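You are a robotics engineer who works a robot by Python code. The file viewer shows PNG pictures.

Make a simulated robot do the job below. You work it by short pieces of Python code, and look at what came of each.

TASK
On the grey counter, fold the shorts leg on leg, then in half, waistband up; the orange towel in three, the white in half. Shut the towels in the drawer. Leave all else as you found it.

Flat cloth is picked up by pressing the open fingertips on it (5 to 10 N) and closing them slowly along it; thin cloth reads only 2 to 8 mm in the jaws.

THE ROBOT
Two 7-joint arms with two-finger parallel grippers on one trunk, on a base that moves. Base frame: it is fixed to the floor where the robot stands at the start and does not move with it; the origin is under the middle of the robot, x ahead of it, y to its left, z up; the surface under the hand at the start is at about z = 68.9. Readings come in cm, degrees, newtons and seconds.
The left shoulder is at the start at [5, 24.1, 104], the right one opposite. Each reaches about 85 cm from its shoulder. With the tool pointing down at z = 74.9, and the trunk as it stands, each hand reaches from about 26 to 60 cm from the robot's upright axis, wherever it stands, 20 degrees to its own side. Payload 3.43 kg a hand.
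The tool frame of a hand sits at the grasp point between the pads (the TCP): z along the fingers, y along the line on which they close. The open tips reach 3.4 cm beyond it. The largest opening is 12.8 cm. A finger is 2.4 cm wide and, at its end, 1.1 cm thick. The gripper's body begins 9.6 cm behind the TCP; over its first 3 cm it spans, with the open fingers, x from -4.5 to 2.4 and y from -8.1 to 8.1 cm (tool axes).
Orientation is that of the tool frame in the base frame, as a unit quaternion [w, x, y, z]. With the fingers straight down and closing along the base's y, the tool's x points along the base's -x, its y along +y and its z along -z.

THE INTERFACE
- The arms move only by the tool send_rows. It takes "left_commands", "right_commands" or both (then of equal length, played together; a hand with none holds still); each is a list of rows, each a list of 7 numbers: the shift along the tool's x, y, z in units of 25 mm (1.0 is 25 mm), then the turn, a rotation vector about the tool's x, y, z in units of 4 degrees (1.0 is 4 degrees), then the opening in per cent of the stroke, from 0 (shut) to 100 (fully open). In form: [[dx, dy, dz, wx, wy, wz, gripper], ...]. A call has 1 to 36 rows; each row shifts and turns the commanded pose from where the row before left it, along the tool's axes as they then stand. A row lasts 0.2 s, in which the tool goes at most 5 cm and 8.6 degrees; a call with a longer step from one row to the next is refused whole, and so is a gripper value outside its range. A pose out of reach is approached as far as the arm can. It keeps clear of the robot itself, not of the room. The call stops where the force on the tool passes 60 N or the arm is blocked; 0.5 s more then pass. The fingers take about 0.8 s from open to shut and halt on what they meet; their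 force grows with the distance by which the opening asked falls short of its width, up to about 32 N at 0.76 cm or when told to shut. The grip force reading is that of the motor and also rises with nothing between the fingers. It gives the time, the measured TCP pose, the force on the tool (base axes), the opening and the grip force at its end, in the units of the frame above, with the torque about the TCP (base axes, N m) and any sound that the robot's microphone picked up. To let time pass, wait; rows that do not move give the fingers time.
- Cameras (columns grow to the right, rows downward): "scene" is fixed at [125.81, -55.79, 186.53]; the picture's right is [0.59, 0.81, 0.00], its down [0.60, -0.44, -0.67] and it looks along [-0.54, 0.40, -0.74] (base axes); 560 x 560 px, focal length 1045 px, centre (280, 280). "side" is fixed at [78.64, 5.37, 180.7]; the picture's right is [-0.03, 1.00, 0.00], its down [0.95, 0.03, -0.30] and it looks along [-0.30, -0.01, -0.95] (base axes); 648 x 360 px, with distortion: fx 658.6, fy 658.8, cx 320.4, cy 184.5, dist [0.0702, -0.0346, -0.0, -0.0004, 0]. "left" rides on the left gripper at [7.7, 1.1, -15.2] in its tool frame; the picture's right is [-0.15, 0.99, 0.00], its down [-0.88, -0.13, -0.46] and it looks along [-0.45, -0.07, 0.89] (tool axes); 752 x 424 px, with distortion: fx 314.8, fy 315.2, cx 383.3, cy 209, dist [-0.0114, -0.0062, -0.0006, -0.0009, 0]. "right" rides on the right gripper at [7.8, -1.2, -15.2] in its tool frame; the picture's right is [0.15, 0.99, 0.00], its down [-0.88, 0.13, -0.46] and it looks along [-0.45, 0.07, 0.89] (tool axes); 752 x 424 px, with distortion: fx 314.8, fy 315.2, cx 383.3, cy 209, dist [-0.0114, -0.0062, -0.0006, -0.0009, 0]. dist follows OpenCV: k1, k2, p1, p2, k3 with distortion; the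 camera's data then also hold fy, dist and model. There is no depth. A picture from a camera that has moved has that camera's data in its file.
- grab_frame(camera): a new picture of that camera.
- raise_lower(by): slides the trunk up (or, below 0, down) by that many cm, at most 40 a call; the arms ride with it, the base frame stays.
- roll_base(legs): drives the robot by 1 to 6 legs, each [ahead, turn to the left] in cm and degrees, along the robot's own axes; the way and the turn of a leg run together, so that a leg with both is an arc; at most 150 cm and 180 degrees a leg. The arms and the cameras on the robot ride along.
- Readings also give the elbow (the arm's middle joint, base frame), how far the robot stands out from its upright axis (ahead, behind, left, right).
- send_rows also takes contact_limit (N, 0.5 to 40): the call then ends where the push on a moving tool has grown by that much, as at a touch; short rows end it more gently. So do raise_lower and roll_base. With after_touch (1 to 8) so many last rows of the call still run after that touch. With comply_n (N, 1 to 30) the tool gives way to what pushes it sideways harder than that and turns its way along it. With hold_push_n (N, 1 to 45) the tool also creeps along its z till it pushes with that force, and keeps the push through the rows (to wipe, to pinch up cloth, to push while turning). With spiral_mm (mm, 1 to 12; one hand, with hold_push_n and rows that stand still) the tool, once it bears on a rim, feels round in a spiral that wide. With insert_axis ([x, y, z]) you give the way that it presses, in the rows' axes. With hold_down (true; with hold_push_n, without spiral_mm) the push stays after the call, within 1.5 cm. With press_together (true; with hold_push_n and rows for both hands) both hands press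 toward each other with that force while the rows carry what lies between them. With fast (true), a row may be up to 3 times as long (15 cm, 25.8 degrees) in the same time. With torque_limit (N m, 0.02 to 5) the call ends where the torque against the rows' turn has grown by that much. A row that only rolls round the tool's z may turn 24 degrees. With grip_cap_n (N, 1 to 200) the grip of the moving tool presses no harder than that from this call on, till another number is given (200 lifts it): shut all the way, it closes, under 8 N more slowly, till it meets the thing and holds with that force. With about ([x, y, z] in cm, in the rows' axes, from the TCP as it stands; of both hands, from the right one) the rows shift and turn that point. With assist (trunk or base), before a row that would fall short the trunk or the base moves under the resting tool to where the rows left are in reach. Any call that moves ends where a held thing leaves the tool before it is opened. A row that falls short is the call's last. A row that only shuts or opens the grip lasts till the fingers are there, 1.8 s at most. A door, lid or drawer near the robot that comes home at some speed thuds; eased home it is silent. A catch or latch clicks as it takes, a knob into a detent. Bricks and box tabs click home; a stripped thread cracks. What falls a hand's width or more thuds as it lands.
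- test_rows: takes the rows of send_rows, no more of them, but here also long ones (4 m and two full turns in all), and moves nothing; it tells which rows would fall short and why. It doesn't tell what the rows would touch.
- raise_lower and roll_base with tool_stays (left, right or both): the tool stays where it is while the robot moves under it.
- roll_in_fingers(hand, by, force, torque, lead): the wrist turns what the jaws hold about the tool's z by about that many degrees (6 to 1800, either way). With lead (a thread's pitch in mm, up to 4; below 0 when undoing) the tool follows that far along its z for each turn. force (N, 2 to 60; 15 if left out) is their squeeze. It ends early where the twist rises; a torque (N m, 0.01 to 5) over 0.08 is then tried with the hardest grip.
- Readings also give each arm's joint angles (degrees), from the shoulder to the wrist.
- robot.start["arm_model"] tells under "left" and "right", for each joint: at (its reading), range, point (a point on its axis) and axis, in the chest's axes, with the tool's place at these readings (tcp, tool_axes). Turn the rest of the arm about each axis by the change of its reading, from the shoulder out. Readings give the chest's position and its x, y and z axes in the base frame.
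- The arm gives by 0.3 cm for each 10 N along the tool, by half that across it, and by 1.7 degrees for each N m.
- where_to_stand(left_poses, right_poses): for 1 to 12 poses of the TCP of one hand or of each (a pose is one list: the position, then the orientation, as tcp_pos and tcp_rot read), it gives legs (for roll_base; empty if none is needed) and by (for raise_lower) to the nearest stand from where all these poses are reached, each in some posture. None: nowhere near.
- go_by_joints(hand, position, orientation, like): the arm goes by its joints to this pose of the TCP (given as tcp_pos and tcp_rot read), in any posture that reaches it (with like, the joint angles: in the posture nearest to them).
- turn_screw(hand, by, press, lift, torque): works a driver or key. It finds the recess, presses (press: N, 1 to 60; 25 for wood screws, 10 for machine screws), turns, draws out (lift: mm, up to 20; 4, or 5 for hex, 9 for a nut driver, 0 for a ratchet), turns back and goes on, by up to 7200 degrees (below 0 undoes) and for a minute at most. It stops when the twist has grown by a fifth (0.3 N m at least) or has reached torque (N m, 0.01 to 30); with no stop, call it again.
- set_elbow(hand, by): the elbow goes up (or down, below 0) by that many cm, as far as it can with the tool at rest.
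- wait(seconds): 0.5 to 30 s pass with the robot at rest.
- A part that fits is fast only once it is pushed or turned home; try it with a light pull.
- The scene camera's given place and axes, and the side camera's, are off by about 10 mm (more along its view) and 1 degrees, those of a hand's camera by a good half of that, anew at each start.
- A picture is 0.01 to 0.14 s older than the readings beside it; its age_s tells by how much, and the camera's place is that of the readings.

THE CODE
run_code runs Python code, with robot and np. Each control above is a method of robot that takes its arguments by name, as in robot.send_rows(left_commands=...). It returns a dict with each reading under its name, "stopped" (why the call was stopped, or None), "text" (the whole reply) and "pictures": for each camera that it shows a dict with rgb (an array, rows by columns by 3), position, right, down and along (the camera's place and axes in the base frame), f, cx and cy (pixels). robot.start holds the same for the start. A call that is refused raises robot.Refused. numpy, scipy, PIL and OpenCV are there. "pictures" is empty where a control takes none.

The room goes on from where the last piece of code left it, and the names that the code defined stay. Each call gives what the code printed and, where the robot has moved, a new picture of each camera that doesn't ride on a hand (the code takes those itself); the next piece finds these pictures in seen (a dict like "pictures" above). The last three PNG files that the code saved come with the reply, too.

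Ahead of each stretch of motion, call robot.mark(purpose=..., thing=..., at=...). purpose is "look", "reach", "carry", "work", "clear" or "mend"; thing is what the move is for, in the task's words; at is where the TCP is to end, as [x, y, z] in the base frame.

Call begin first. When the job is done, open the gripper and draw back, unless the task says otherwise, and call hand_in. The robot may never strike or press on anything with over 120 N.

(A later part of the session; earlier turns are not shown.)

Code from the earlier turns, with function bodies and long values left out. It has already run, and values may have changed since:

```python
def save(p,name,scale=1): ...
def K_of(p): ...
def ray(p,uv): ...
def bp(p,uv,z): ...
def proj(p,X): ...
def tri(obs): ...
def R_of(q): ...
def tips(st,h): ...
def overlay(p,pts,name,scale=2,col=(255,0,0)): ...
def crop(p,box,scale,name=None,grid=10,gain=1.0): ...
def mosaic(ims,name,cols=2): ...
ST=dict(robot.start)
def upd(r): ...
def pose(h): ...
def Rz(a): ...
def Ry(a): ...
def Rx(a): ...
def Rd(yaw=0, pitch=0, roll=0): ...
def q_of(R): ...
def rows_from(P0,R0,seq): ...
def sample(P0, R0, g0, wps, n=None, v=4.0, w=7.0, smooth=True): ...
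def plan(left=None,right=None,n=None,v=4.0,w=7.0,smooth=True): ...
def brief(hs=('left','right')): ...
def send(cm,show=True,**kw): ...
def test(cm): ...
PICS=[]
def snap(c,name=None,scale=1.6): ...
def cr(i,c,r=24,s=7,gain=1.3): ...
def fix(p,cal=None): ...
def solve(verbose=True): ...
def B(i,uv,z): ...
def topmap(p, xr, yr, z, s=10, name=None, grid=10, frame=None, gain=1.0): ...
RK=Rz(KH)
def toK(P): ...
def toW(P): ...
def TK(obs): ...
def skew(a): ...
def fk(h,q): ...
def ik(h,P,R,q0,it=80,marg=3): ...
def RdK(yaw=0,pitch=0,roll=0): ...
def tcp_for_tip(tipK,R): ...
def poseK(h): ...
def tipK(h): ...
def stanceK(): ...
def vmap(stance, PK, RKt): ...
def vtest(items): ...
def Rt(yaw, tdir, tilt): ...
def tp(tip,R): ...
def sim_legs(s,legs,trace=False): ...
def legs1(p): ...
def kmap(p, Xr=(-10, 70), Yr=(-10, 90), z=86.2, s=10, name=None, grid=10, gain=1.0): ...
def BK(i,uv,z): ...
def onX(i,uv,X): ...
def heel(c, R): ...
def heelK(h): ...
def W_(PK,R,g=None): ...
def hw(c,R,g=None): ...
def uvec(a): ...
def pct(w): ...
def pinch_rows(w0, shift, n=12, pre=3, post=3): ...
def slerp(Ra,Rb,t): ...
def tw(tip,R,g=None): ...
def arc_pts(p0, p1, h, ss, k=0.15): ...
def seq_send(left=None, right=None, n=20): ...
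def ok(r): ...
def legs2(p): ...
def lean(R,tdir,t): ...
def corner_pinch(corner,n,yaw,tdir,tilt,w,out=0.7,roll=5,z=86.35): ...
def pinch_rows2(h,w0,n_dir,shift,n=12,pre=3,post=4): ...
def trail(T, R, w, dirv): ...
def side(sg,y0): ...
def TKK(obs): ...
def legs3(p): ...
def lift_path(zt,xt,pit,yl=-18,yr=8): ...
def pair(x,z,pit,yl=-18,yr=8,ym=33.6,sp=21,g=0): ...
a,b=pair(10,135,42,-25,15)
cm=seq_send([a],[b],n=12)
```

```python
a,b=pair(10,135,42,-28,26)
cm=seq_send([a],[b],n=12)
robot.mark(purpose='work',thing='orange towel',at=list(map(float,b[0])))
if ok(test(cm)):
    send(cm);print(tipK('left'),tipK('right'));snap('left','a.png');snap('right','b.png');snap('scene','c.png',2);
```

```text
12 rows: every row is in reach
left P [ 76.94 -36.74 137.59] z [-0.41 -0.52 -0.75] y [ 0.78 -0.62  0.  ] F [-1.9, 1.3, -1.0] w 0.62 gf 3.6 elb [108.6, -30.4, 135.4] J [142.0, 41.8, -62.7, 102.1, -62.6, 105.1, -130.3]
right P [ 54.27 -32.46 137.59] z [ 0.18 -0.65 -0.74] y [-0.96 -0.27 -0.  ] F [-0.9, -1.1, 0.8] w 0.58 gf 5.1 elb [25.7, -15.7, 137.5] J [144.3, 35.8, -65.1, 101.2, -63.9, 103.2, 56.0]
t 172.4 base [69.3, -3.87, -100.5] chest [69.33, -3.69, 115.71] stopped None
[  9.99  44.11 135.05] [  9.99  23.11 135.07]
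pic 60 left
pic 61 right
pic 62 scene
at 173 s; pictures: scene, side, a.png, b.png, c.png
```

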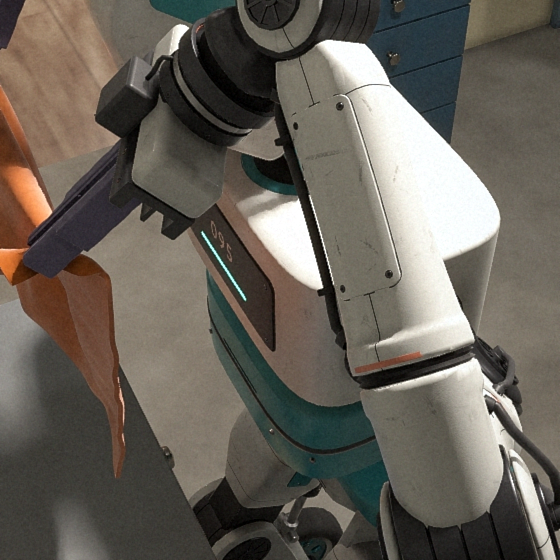

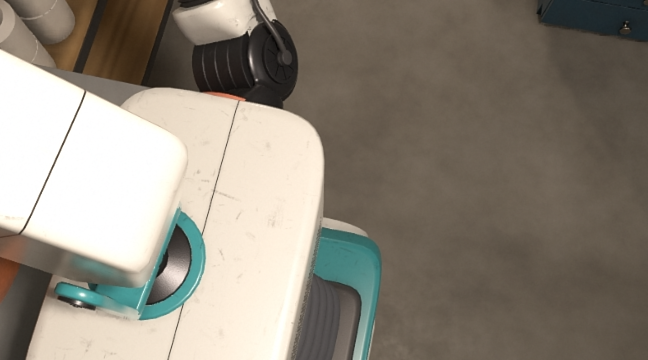

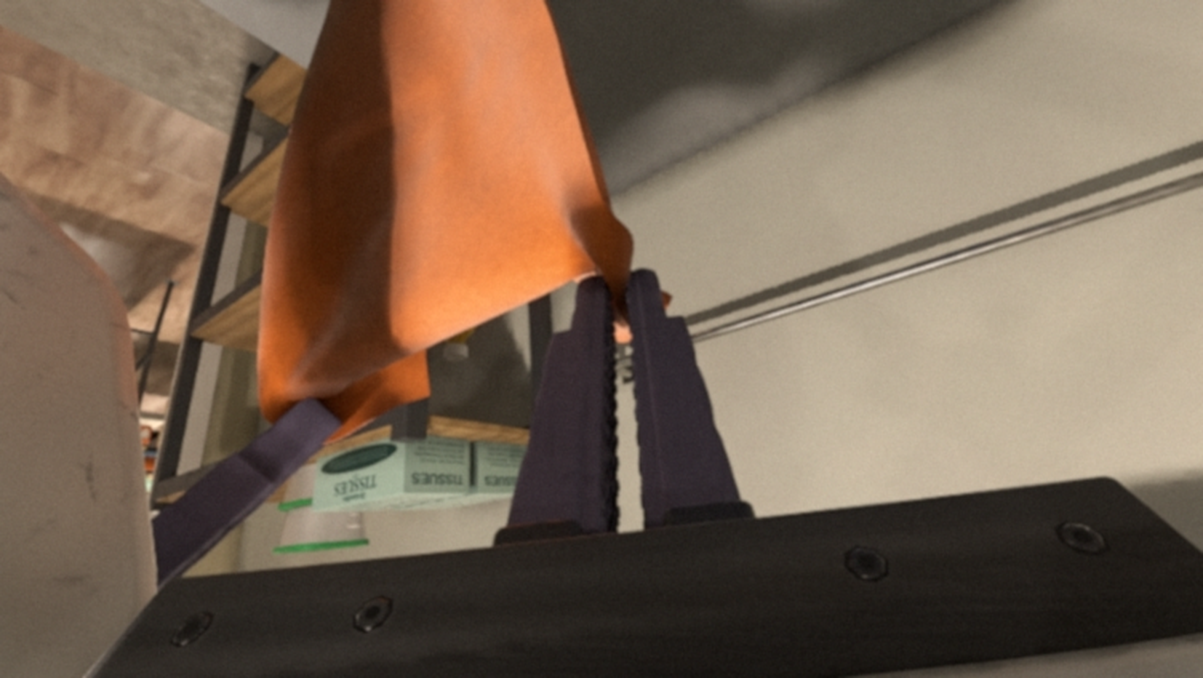

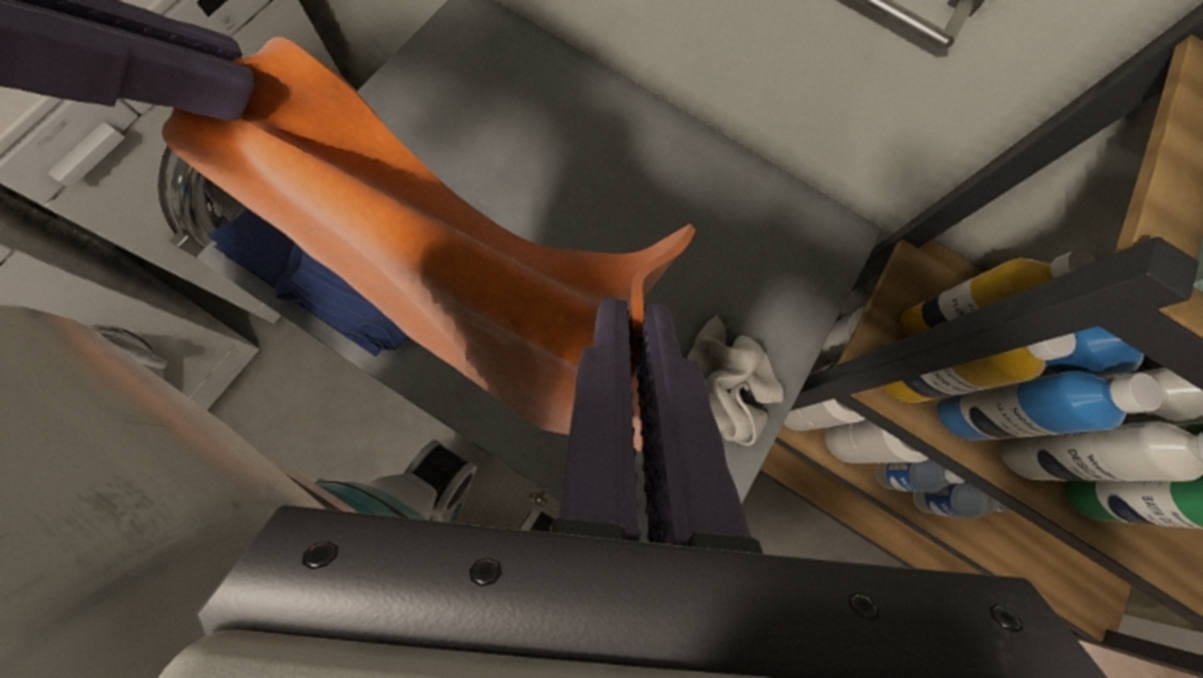

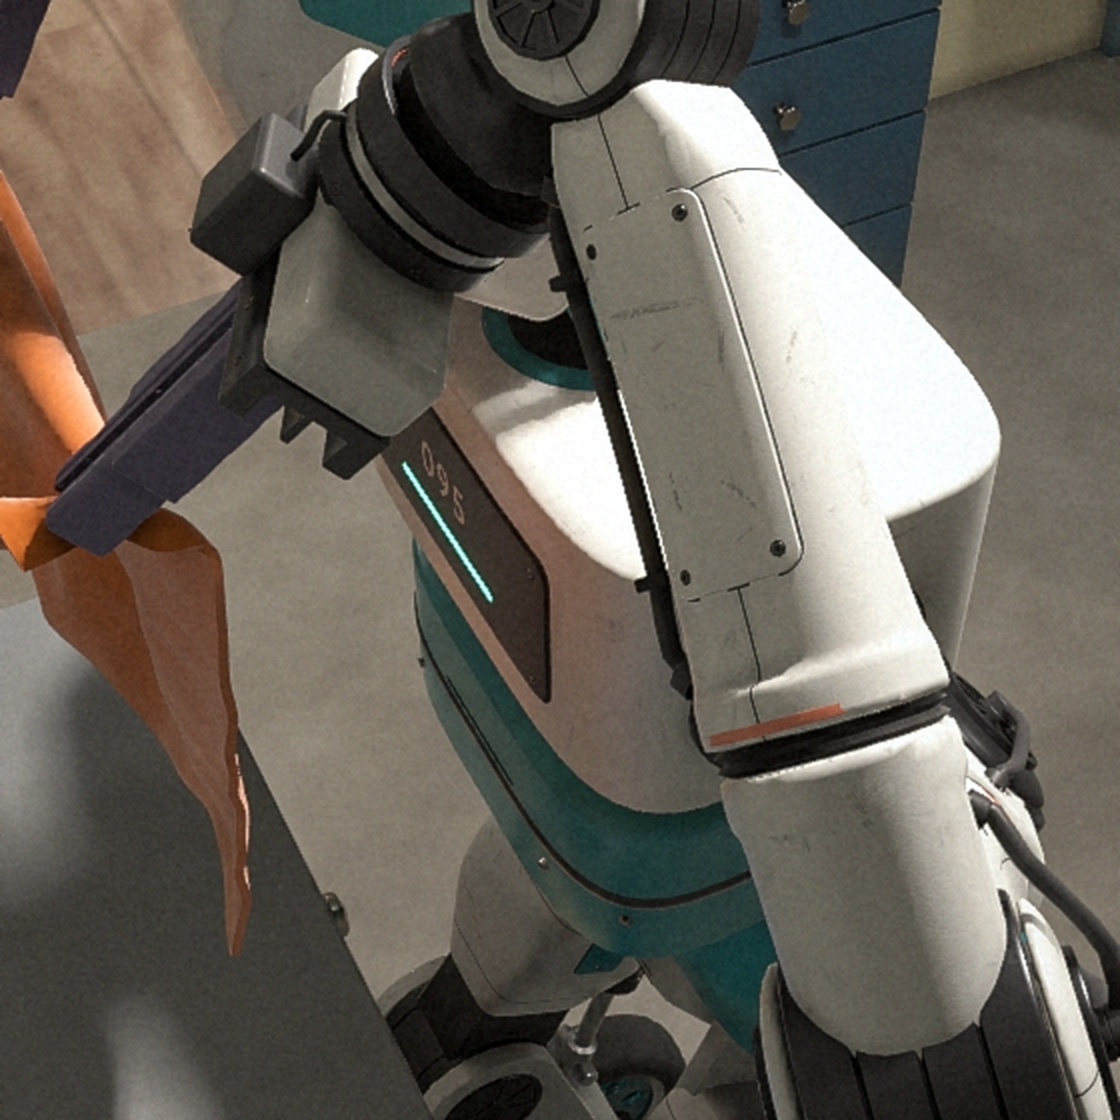

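```python
def onY(i,uv,Y):
    p=fix(PICS[i]);o=toK(p['position']);d=ray(p,uv)[0]@RK;return o+d*(Y-o[1])/d[1]
p1=snap('scene');p2=snap('right');p3=snap('side')
for Y in (35,40,44,47): print(Y,onY(62,(117,478),Y),proj(fix(PICS[61]),toW(onY(62,(117,478),Y)))*1.6)
for Y in (20,24): print(Y,onY(62,(112,420),Y),onY(62,(25,310),Y))
crop(p1,(0,230,200,500),4,'a.png',20,1.3);crop(p2,(200,130,440,300),5,'b.png',20,1.3);crop(p3,(0,230,100,360),6,'c.png',20,1.3);
```

```text
pic 63 scene
pic 64 right
pic 65 side
35 [ 6.57 35.   91.71] [494.29 395.71]
40 [ 7.45 40.   99.52] [451.67 354.36]
44 [  8.16  44.   105.76] [409.14 313.06]
47 [  8.68  47.   110.45] [370.63 275.58]
20 [ 3.01 20.   80.79] [  9.48  20.   104.61]
24 [ 3.76 24.   86.38] [  9.89  24.   108.94]
at 174 s; pictures: a.png, b.png, c.png
```

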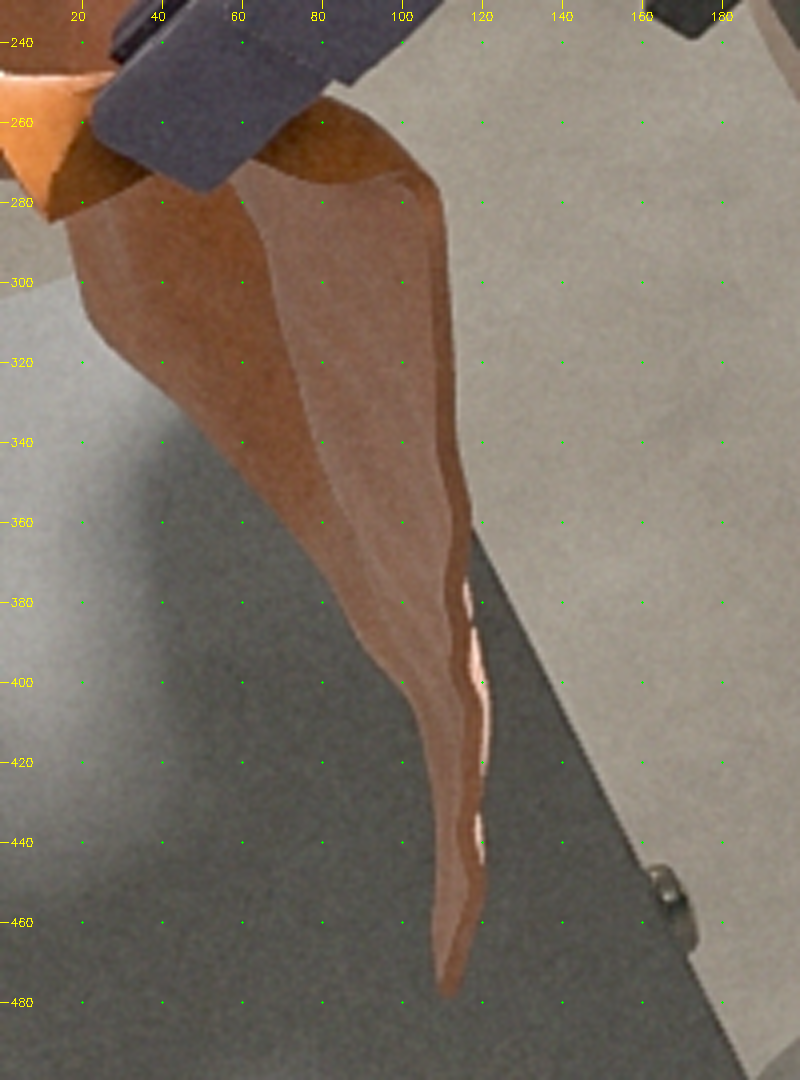

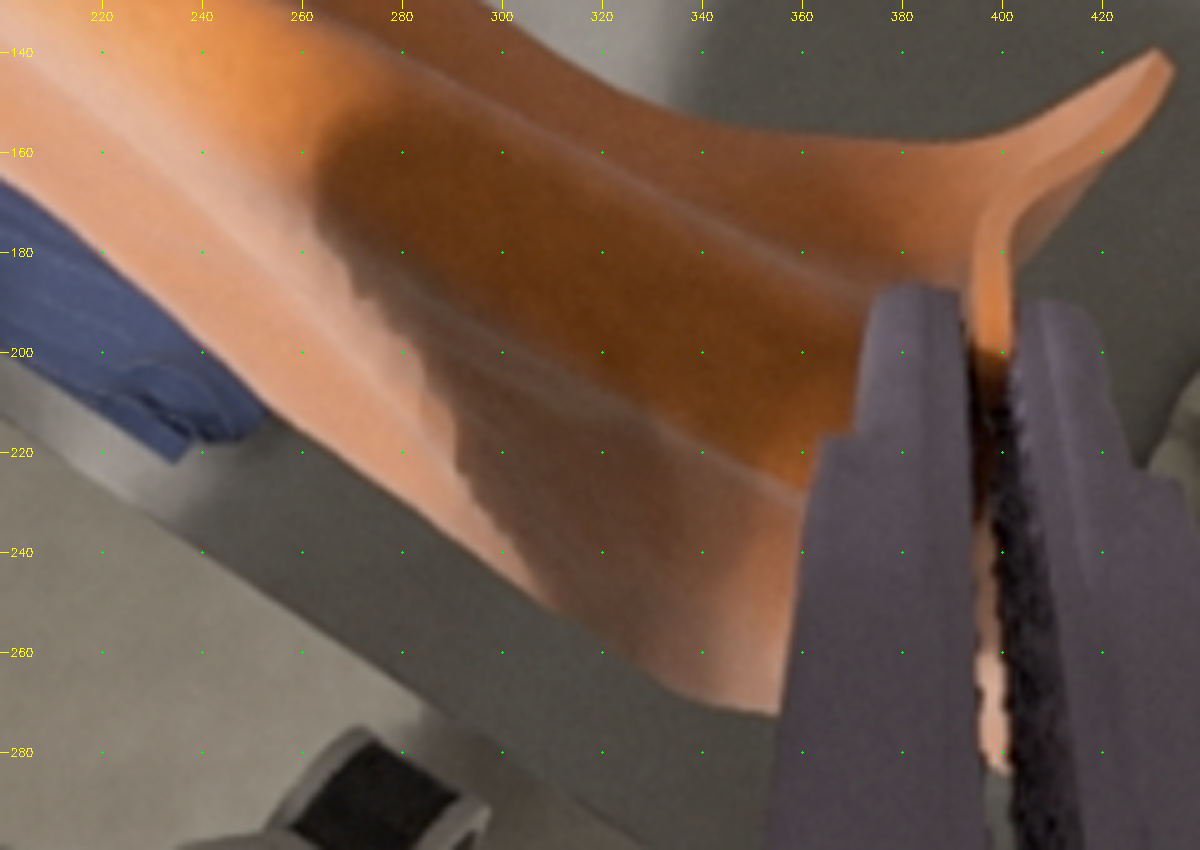

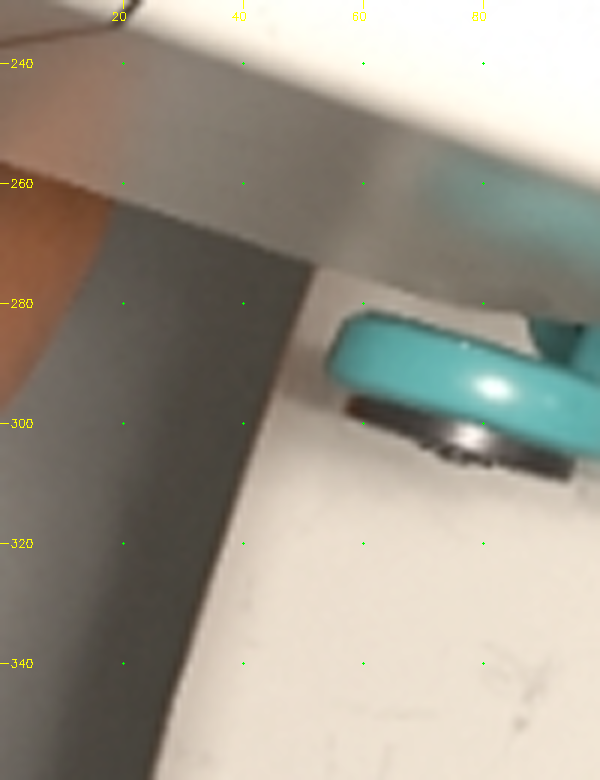

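```python
for X in (5,6.5,8,9.5): print(X,onX(65,(0,297),X),onX(65,(18,263),X),'|',onX(64,(310,252),X),onX(64,(345,270),X),onX(64,(400,284),X),'|',onX(63,(111,478),X),onX(63,(120,400),X))
p=snap('left');crop(p,(140,0,420,290),3,'a.png',20,1.2)
print([np.round(onX(p['id'],uv,8.5),1) for uv in ((343,0),(378,120),(205,0),(163,230))])
```

```text
5 [  5.    36.51 103.16] [  5.    32.26 101.93] | [  5.    28.86 120.45] [  5.    23.98 130.11] [  5.    21.19 144.  ] | [ 5.   21.85 71.7 ] [  5.    36.55 106.43]
6.5 [  6.5   36.4  100.12] [ 6.5  31.99 98.84] | [ 6.5  37.61 74.02] [ 6.5  26.19 96.6 ] [  6.5   19.67 129.09] | [ 6.5  30.89 85.76] [  6.5   43.79 116.22]
8 [ 8.   36.3  97.08] [ 8.   31.71 95.75] | [ 8.   46.35 27.6 ] [ 8.   28.39 63.1 ] [  8.    18.16 114.18] | [ 8.   39.93 99.81] [  8.    51.03 126.01]
9.5 [ 9.5  36.19 94.04] [ 9.5  31.44 92.67] | [  9.5   55.1  -18.83] [ 9.5 30.6 29.6] [ 9.5  16.64 99.27] | [  9.5   48.97 113.86] [  9.5   58.26 135.81]
pic 66 left
[array([  8.5,  43.2, 118.8]), array([  8.5,  45.1, 131.1]), array([ 8.5, 19.1, 97.2]), array([  8.5,  17.7, 131. ])]
at 174 s; pictures: a.png
```

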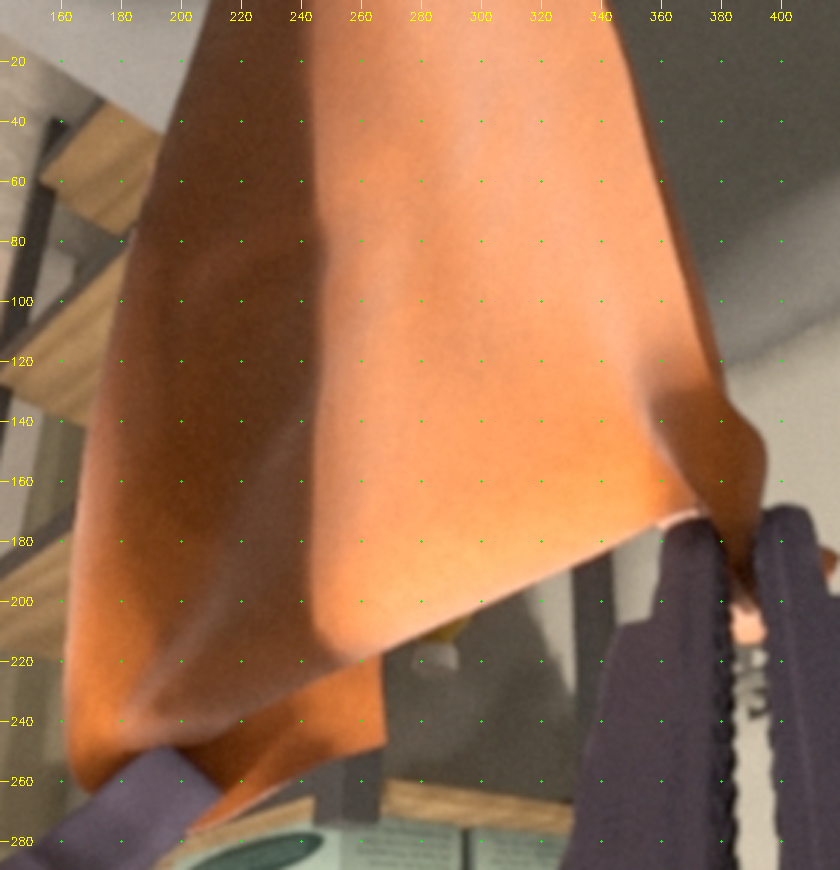

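```python
def pair2(x,z,pit,yl,yr,ym=35.3,sp=21.3,dx=0,dz=0,g=0):
    return tw([x,ym+sp/2,z],Rt(yl,yl,pit),g),tw([x+dx,ym-sp/2,z+dz],Rt(yr-180,yr,pit),g)
W=[pair2(8,129.5,40,-30,26,dz=-2),pair2(10.5,124,40,-29,24,dz=-2.2),pair2(16.5,118,40,-27,19,dz=-2.2),pair2(23,111.5,40,-27,14,dz=-2,dx=-.5),pair2(29.5,105,40,-27,9,dz=-1.6,dx=-1),pair2(35.5,99,39,-27,4,dz=-1,dx=-1.5),pair2(41,93.3,38,-27,0,dz=-.4,dx=-2),pair2(45.3,88.2,37,-27,-3,dx=-2.3)]
cm=seq_send([w[0] for w in W],[w[1] for w in W],n=32)
robot.mark(purpose='work',thing='orange towel',at=list(map(float,W[-1][1][0])))
if ok(test(cm)):
    send(cm);print(tipK('left'),tipK('right'));snap('left','a.png');snap('right','b.png');snap('scene');
    kmap(PICS[-2],(0,60),(5,60),86.3,15,'c.png',5,1.4)
```

```text
32 rows: right hand would fall short: row 3, 4 (row 3: the arm would meet the robot's body; short by 2.1 cm and 1.0 degrees; another posture of the arm reaches the last pose; with assist the robot looks for a place from which the rows are in reach)
at 174 s; pictures: scene, side
```

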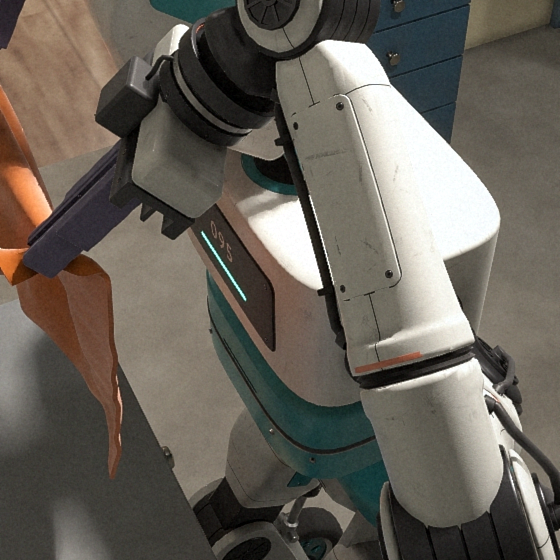

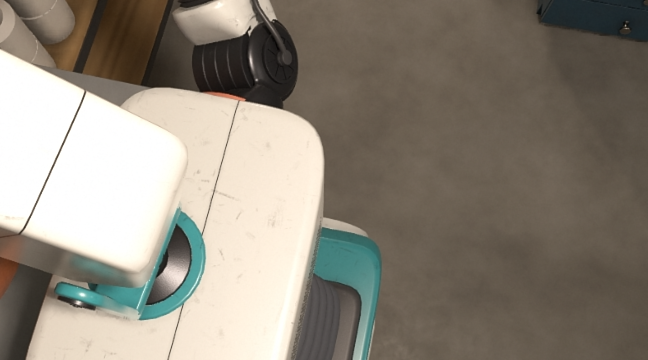

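```python
W=[pair2(9.5,129.5,38,-30,32,dz=-2),pair2(11.5,124,38,-29,29,dz=-2.2),pair2(17.3,118,39,-27,21,dz=-2.2),pair2(23.7,111.5,40,-27,14,dz=-2,dx=-.5),pair2(30.2,105,40,-27,9,dz=-1.6,dx=-1),pair2(36.2,99,39,-27,4,dz=-1,dx=-1.5),pair2(41.7,93.3,38,-27,0,dz=-.4,dx=-2),pair2(46,88.2,37,-27,-3,dx=-2.3)]
cm=seq_send([w[0] for w in W],[w[1] for w in W],n=32)
robot.mark(purpose='work',thing='orange towel',at=list(map(float,W[-1][1][0])))
if ok(test(cm)):
    send(cm);print(tipK('left'),tipK('right'));snap('left','a.png');snap('right','b.png');snap('scene');
    kmap(PICS[-2],(0,60),(5,60),86.3,15,'c.png',5,1.4)
```

```text
32 rows: every row is in reach
left P [ 71.88 -72.61  90.86] z [-0.37 -0.47 -0.8 ] y [ 0.79 -0.61 -0.01] F [-1.1, 2.0, -0.1] w 0.62 gf 3.5 elb [103.2, -41.8, 112.7] J [83.4, 34.7, -90.6, 76.8, -105.6, 49.1, -160.3]
right P [ 50.71 -66.09  90.86] z [-0.14 -0.59 -0.8 ] y [-0.97  0.23 -0.  ] F [-0.6, 0.3, 1.5] w 0.55 gf 4.0 elb [32.1, -32.7, 116.5] J [92.2, 17.2, -104.7, 80.4, -123.0, 64.5, 78.5]
t 180.6 base [69.3, -3.87, -100.5] chest [69.33, -3.69, 115.82] stopped None
[45.99 45.82 88.14] [43.71 24.67 88.15]
pic 67 left
pic 68 right
pic 69 scene
at 181 s; pictures: scene, side, a.png, b.png, c.png
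```

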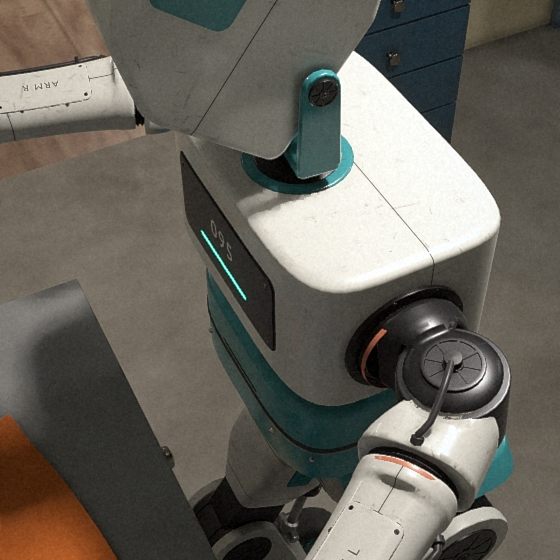

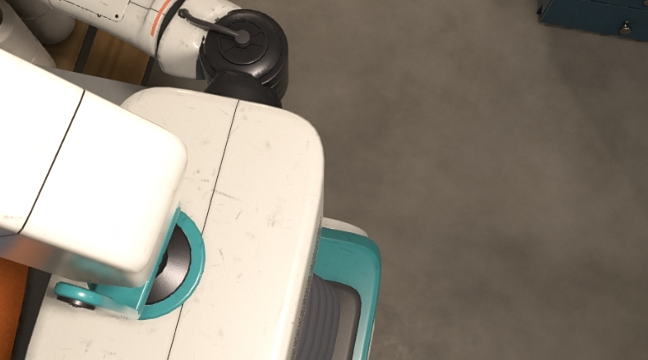

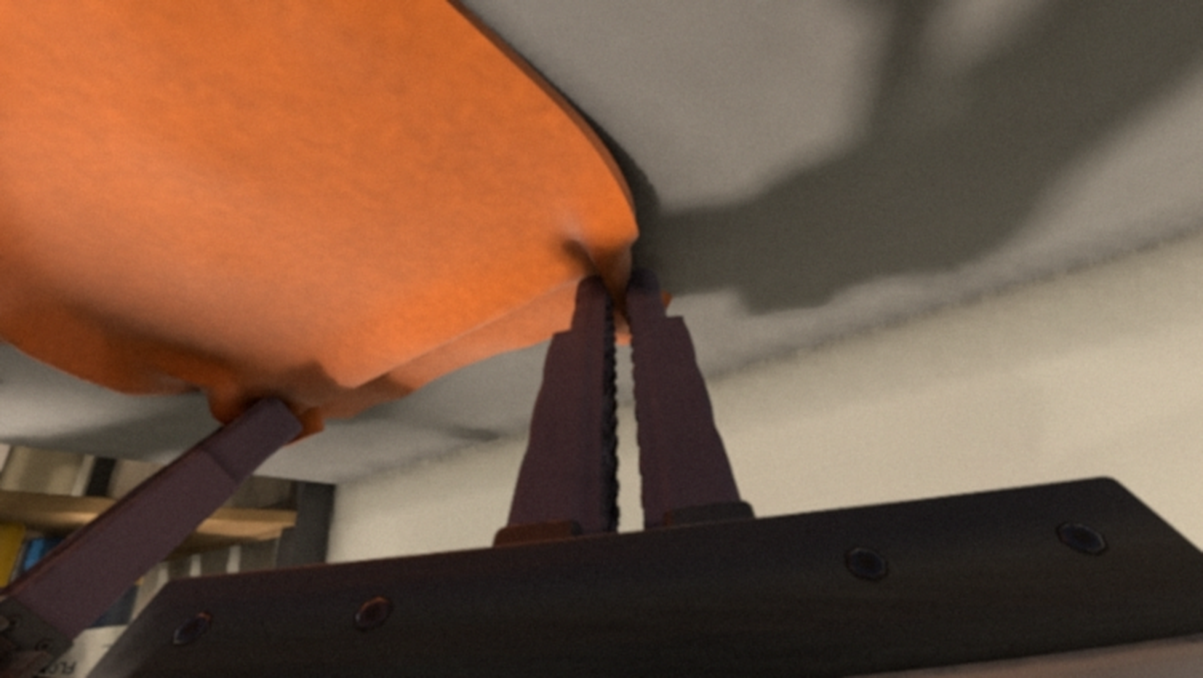

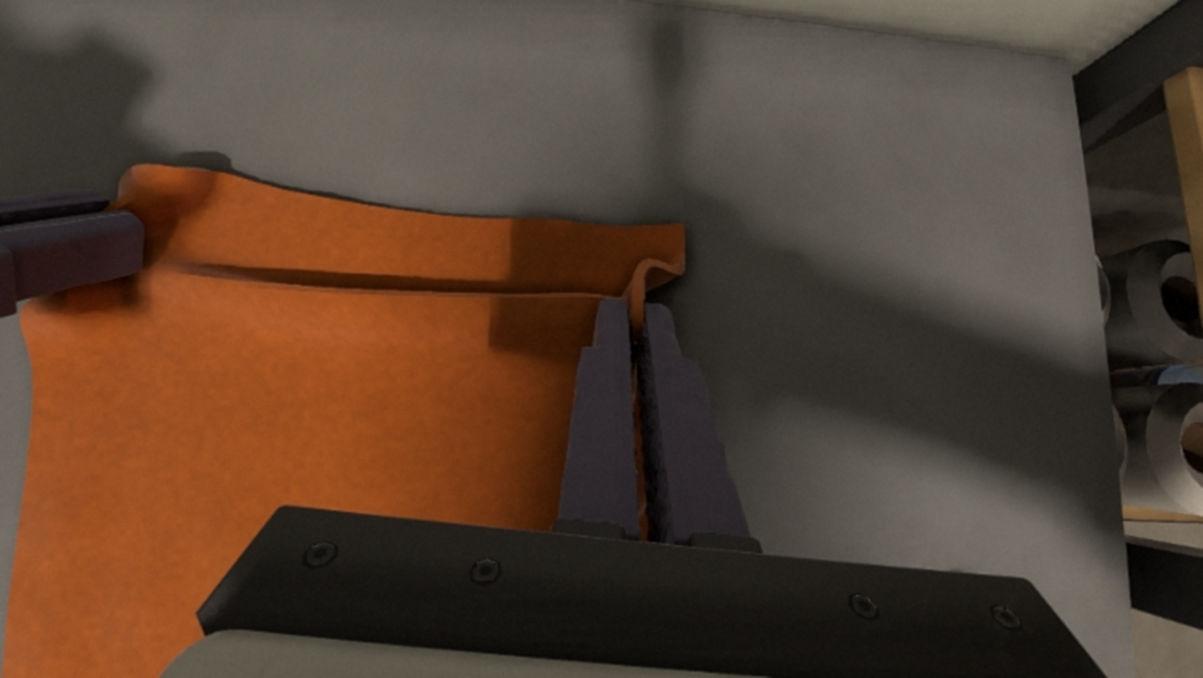

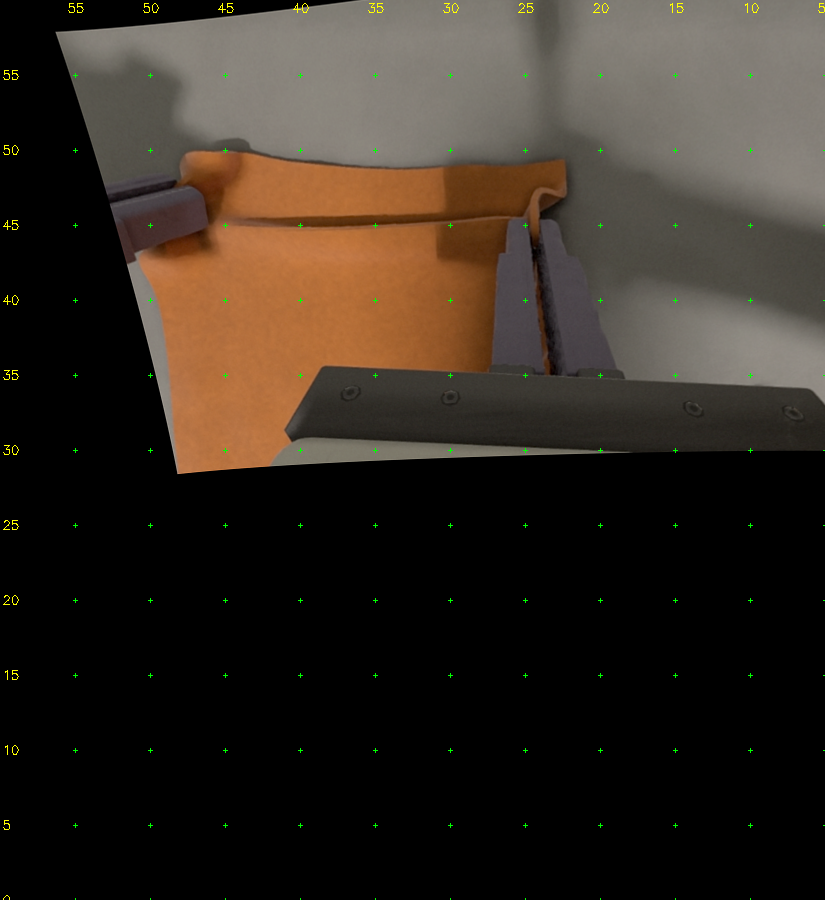

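```python
ps=snap('side')
mosaic([kmap(PICS[69],(-2,25),(5,55),86.2,14,None,5,1.4),kmap(ps,(-2,25),(5,55),86.2,14,None,5,1.4),kmap(PICS[67],(25,55),(5,55),86.2,14,None,5,1.2)],'a.png')
```

```text
pic 70 side
at 181 s; pictures: a.png
```

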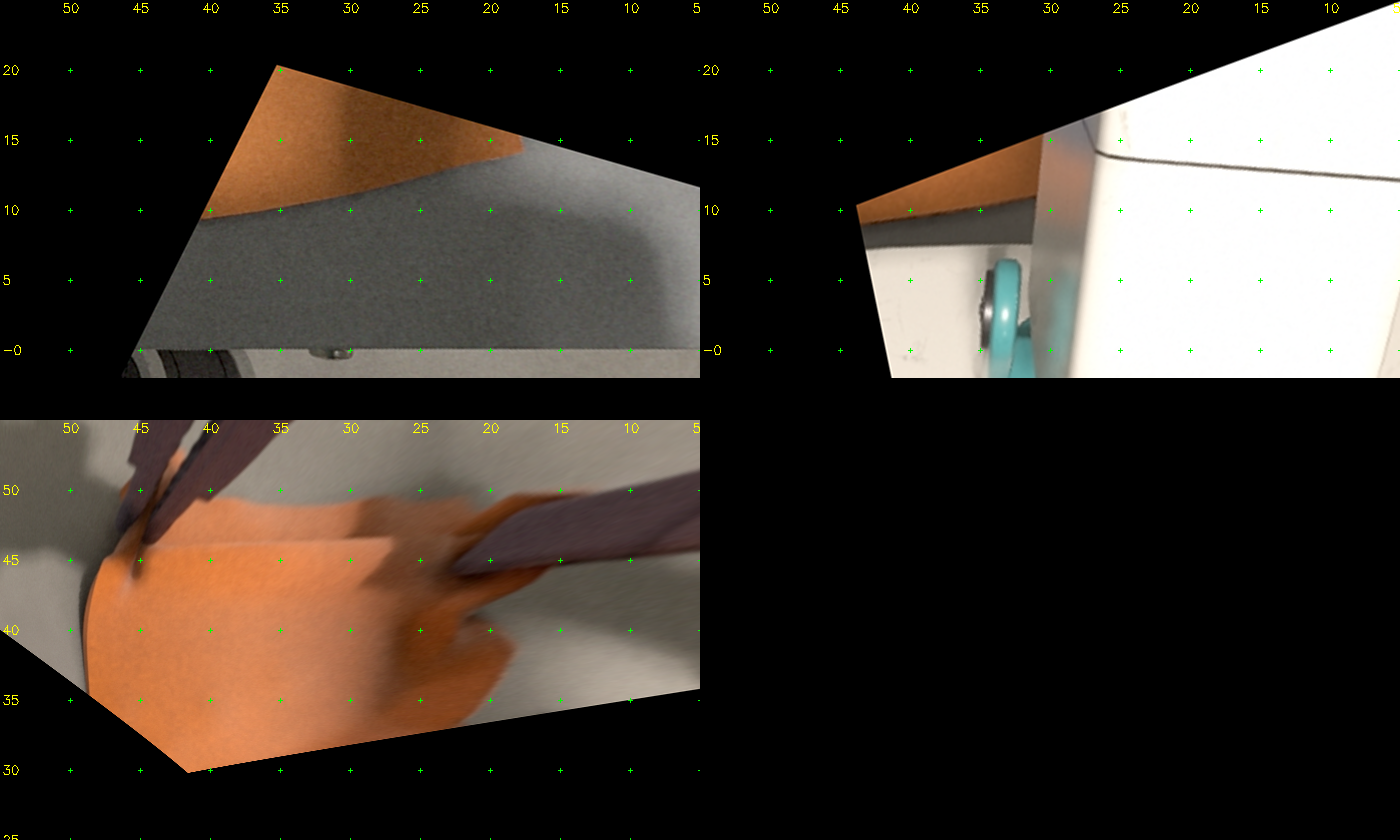

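```python
L0=tipK('left');R0=tipK('right');RL0=poseK('left')[1];RR0=poseK('right')[1]
RLn=Rt(-20,-20,33);RRn=Rt(-180,0,33)
RLu=Rt(0,-20,12);RRu=Rt(-175,5,15)
Lw=[trail(L0+[-.4,-.3,-.3],slerp(RL0,RLn,.4),2,[0,-1,0]),trail(L0+[-.5,.3,-.5],RLn,4,[0,-1,0]),trail(L0+[-.2,2.5,-.5],RLn,4.5,[0,-1,0]),trail(L0+[0,5,-.2],RLn,4.5,[0,-1,0]),trail(L0+[-1.5,5.5,4],RLn,4.5,[0,-1,0]),tw(L0+[-6,5,12],slerp(RLn,RLu,.5),pct(4.5)),tw([32,49,108],RLu,pct(4.5))]
Rw=[trail(R0+[-.8,.3,-.3],slerp(RR0,RRn,.4),2,[0,1,0]),trail(R0+[-1,-.3,-.4],RRn,4,[0,1,0]),trail(R0+[-1,-2.3,-.4],RRn,4.5,[0,1,0]),trail(R0+[-1,-4.5,-.1],RRn,4.5,[0,1,0]),trail(R0+[-2,-4.5,4],RRn,4.5,[0,1,0]),tw(R0+[-3,-3,12],slerp(RRn,RRu,.5),pct(4.5)),tw([40,24,110],RRu,pct(4.5))]
cm=seq_send(Lw,Rw,n=24)
robot.mark(purpose='clear',thing='orange towel',at=list(map(float,Rw[-1][0])))
if ok(test(cm)):
    send(cm);snap('left','a.png');snap('right','b.png')
    mosaic([kmap(PICS[-2],(3,58),(10,58),86.25,14,None,5,1.3),kmap(PICS[-1],(3,58),(10,58),86.25,14,None,5,1.4)],'c.png')
```

```text
24 rows: every row is in reach
left P [ 76.53 -60.38 111.3 ] z [-0.1  -0.18 -0.98] y [ 0.98 -0.18 -0.07] F [-0.3, -0.5, -2.1] w 4.58 gf 0.0 elb [102.9, -40.7, 124.7] J [108.9, 33.6, -84.4, 81.7, -82.7, 97.6, -130.3]
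right P [ 50.31 -63.5  113.35] z [-0.02 -0.26 -0.97] y [-0.99  0.1  -0.  ] F [-0.2, 0.2, 1.1] w 4.54 gf 0.0 elb [37.2, -32.1, 127.4] J [112.0, 8.2, -90.7, 48.6, -83.8, 94.0, 36.4]
t 185.9 base [69.3, -3.87, -100.5] chest [69.32, -3.7, 115.84] stopped None
pic 71 left
pic 72 right
at 186 s; pictures: scene, side, a.png, b.png, c.png
```

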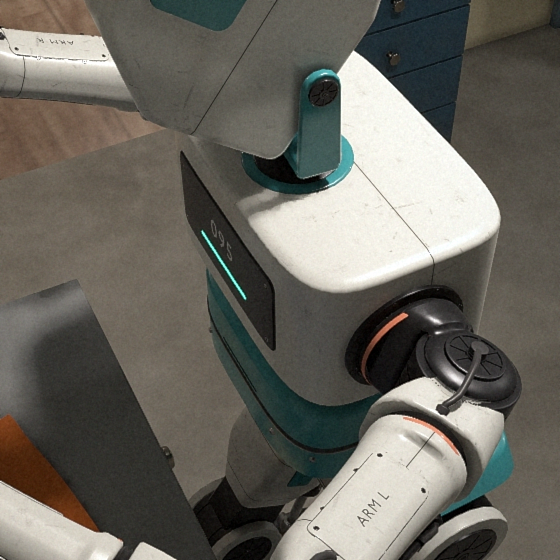

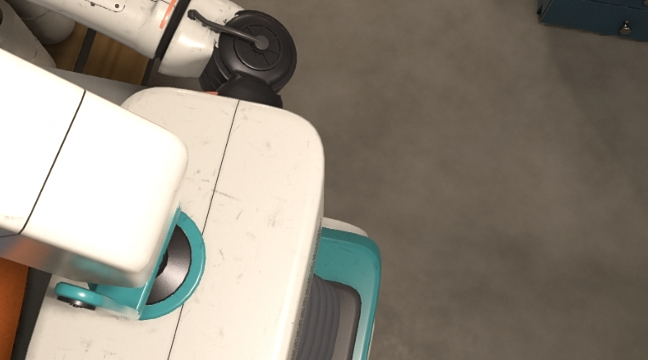

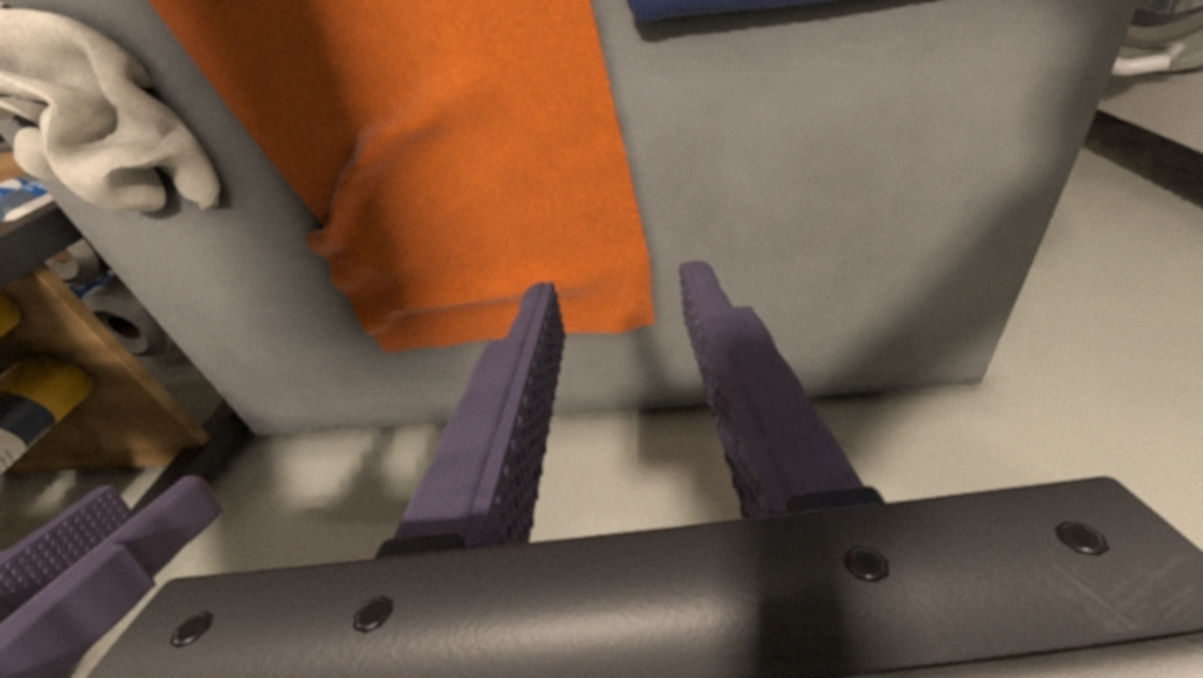

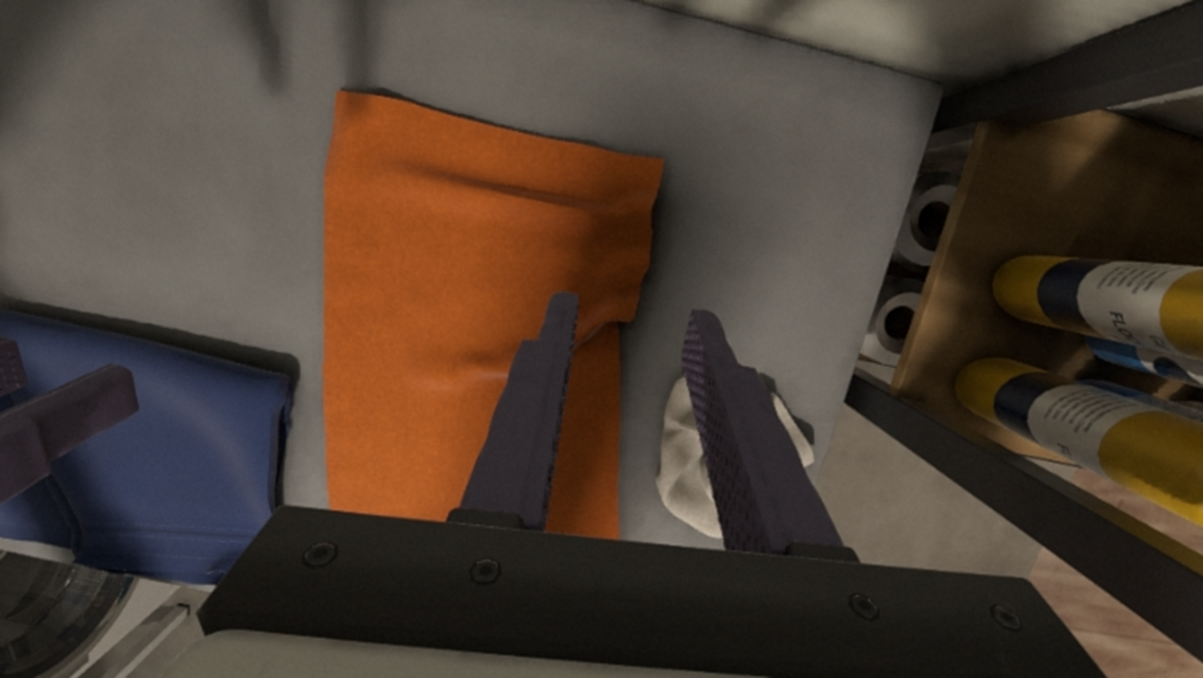

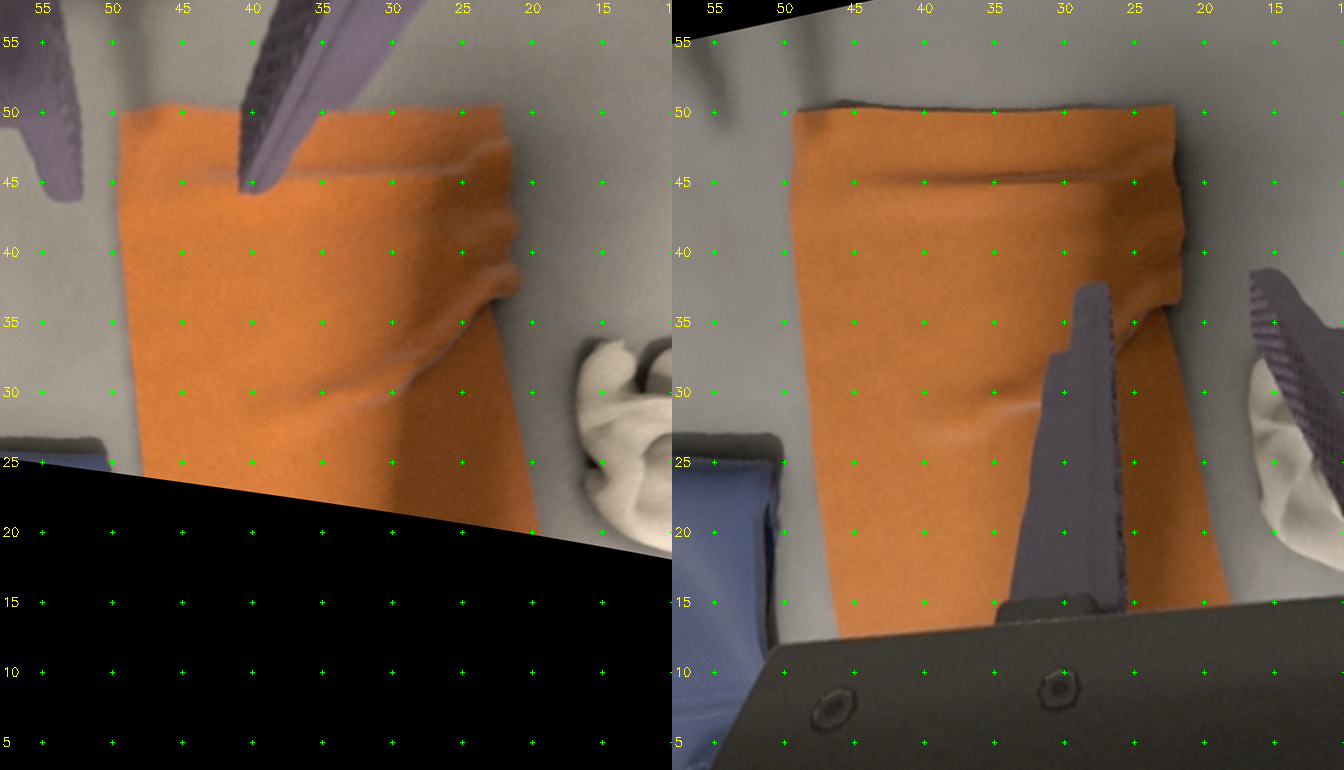

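```python
nL,nR=222,140
cL,RL=corner_pinch((50.1,49.3),nL,nL-90,nL+90,36,4.8,out=0.6,roll=3,z=86.15)
cR,RR=corner_pinch((50.6,22.2),nR,nR-270,nR-90,36,4.8,out=0.6,roll=3,z=86.15)
Lw=[hw(cL+[-6,2,12],slerp(poseK('left')[1],RL,.6),pct(4.8)),hw(cL+[0,0,3],RL,pct(4.8))]
Rw=[hw(cR+[-4,-1,13],slerp(poseK('right')[1],RR,.6),pct(4.8)),hw(cR+[0,0,3],RR,pct(4.8))]
cm=seq_send(Lw,Rw,n=20);test(cm)
RRp=Rt(-125,45,42)
RLe=lean(Rt(62,0,0),-28,35);RRe=lean(Rt(-42,0,0),48,35)
s=stanceK()
vtest([(s,(toK(Lw[0][0]),RK.T@Lw[0][1]),(toK(Rw[0][0]),RK.T@Rw[0][1])),(s,(heel(cL,RL),RL),(heel(cR,RR),RR)),(s,tp([47,46.5,89],RL),tp([51.7,25.6,89],RRp)),(s,tp([37,46,96],slerp(RL,RLe,.5)),tp([41,24.5,96],slerp(RRp,RRe,.5))),(s,tp([27,45.5,88],RLe),tp([31.5,23.5,88],RRe))]);
```

```text
20 rows: every row is in reach
every row is in reach
at 186 s; pictures: scene, side
```

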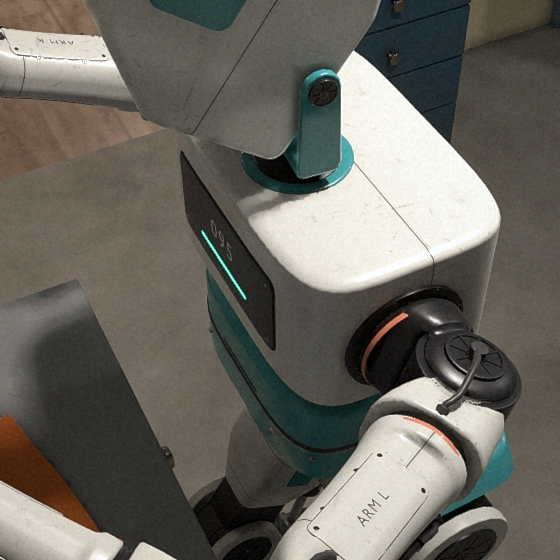

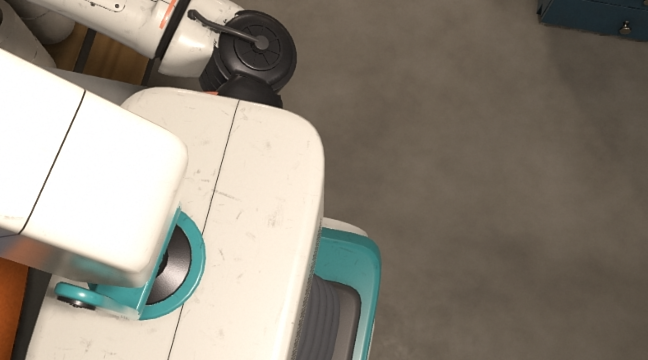

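```python
robot.mark(purpose='reach',thing='orange towel',at=list(map(float,hw(cR,RR)[0])))
send(cm);print(heelK('left'),heelK('right'),toK(ST['right_elbow']));snap('left','a.png');snap('right','b.png')
mosaic([kmap(PICS[-2],(38,58),(38,58),86.3,30,None,2,1.3),kmap(PICS[-1],(38,58),(12,32),86.3,30,None,2,1.4)],'c.png')
```

```text
Traceback (most recent call last):
  File "code71", line 3, in <module>
    send(cm);print(heelK('left'),heelK('right'),toK(ST['right_elbow']));snap('left','a.png');snap('right','b.png')
    ~~~~^^^^
  File "code6", line 55, in send
    r=upd(robot.send_rows(**{k:v[i:i+36] for k,v in cm.items()},**kw))
          ~~~~~~~~~~~~~~~^^^^^^^^^^^^^^^^^^^^^^^^^^^^^^^^^^^^^^^^^^^^
Refused: row 3 steps farther than a row can; nothing moved
at 186 s; pictures: scene, side
```

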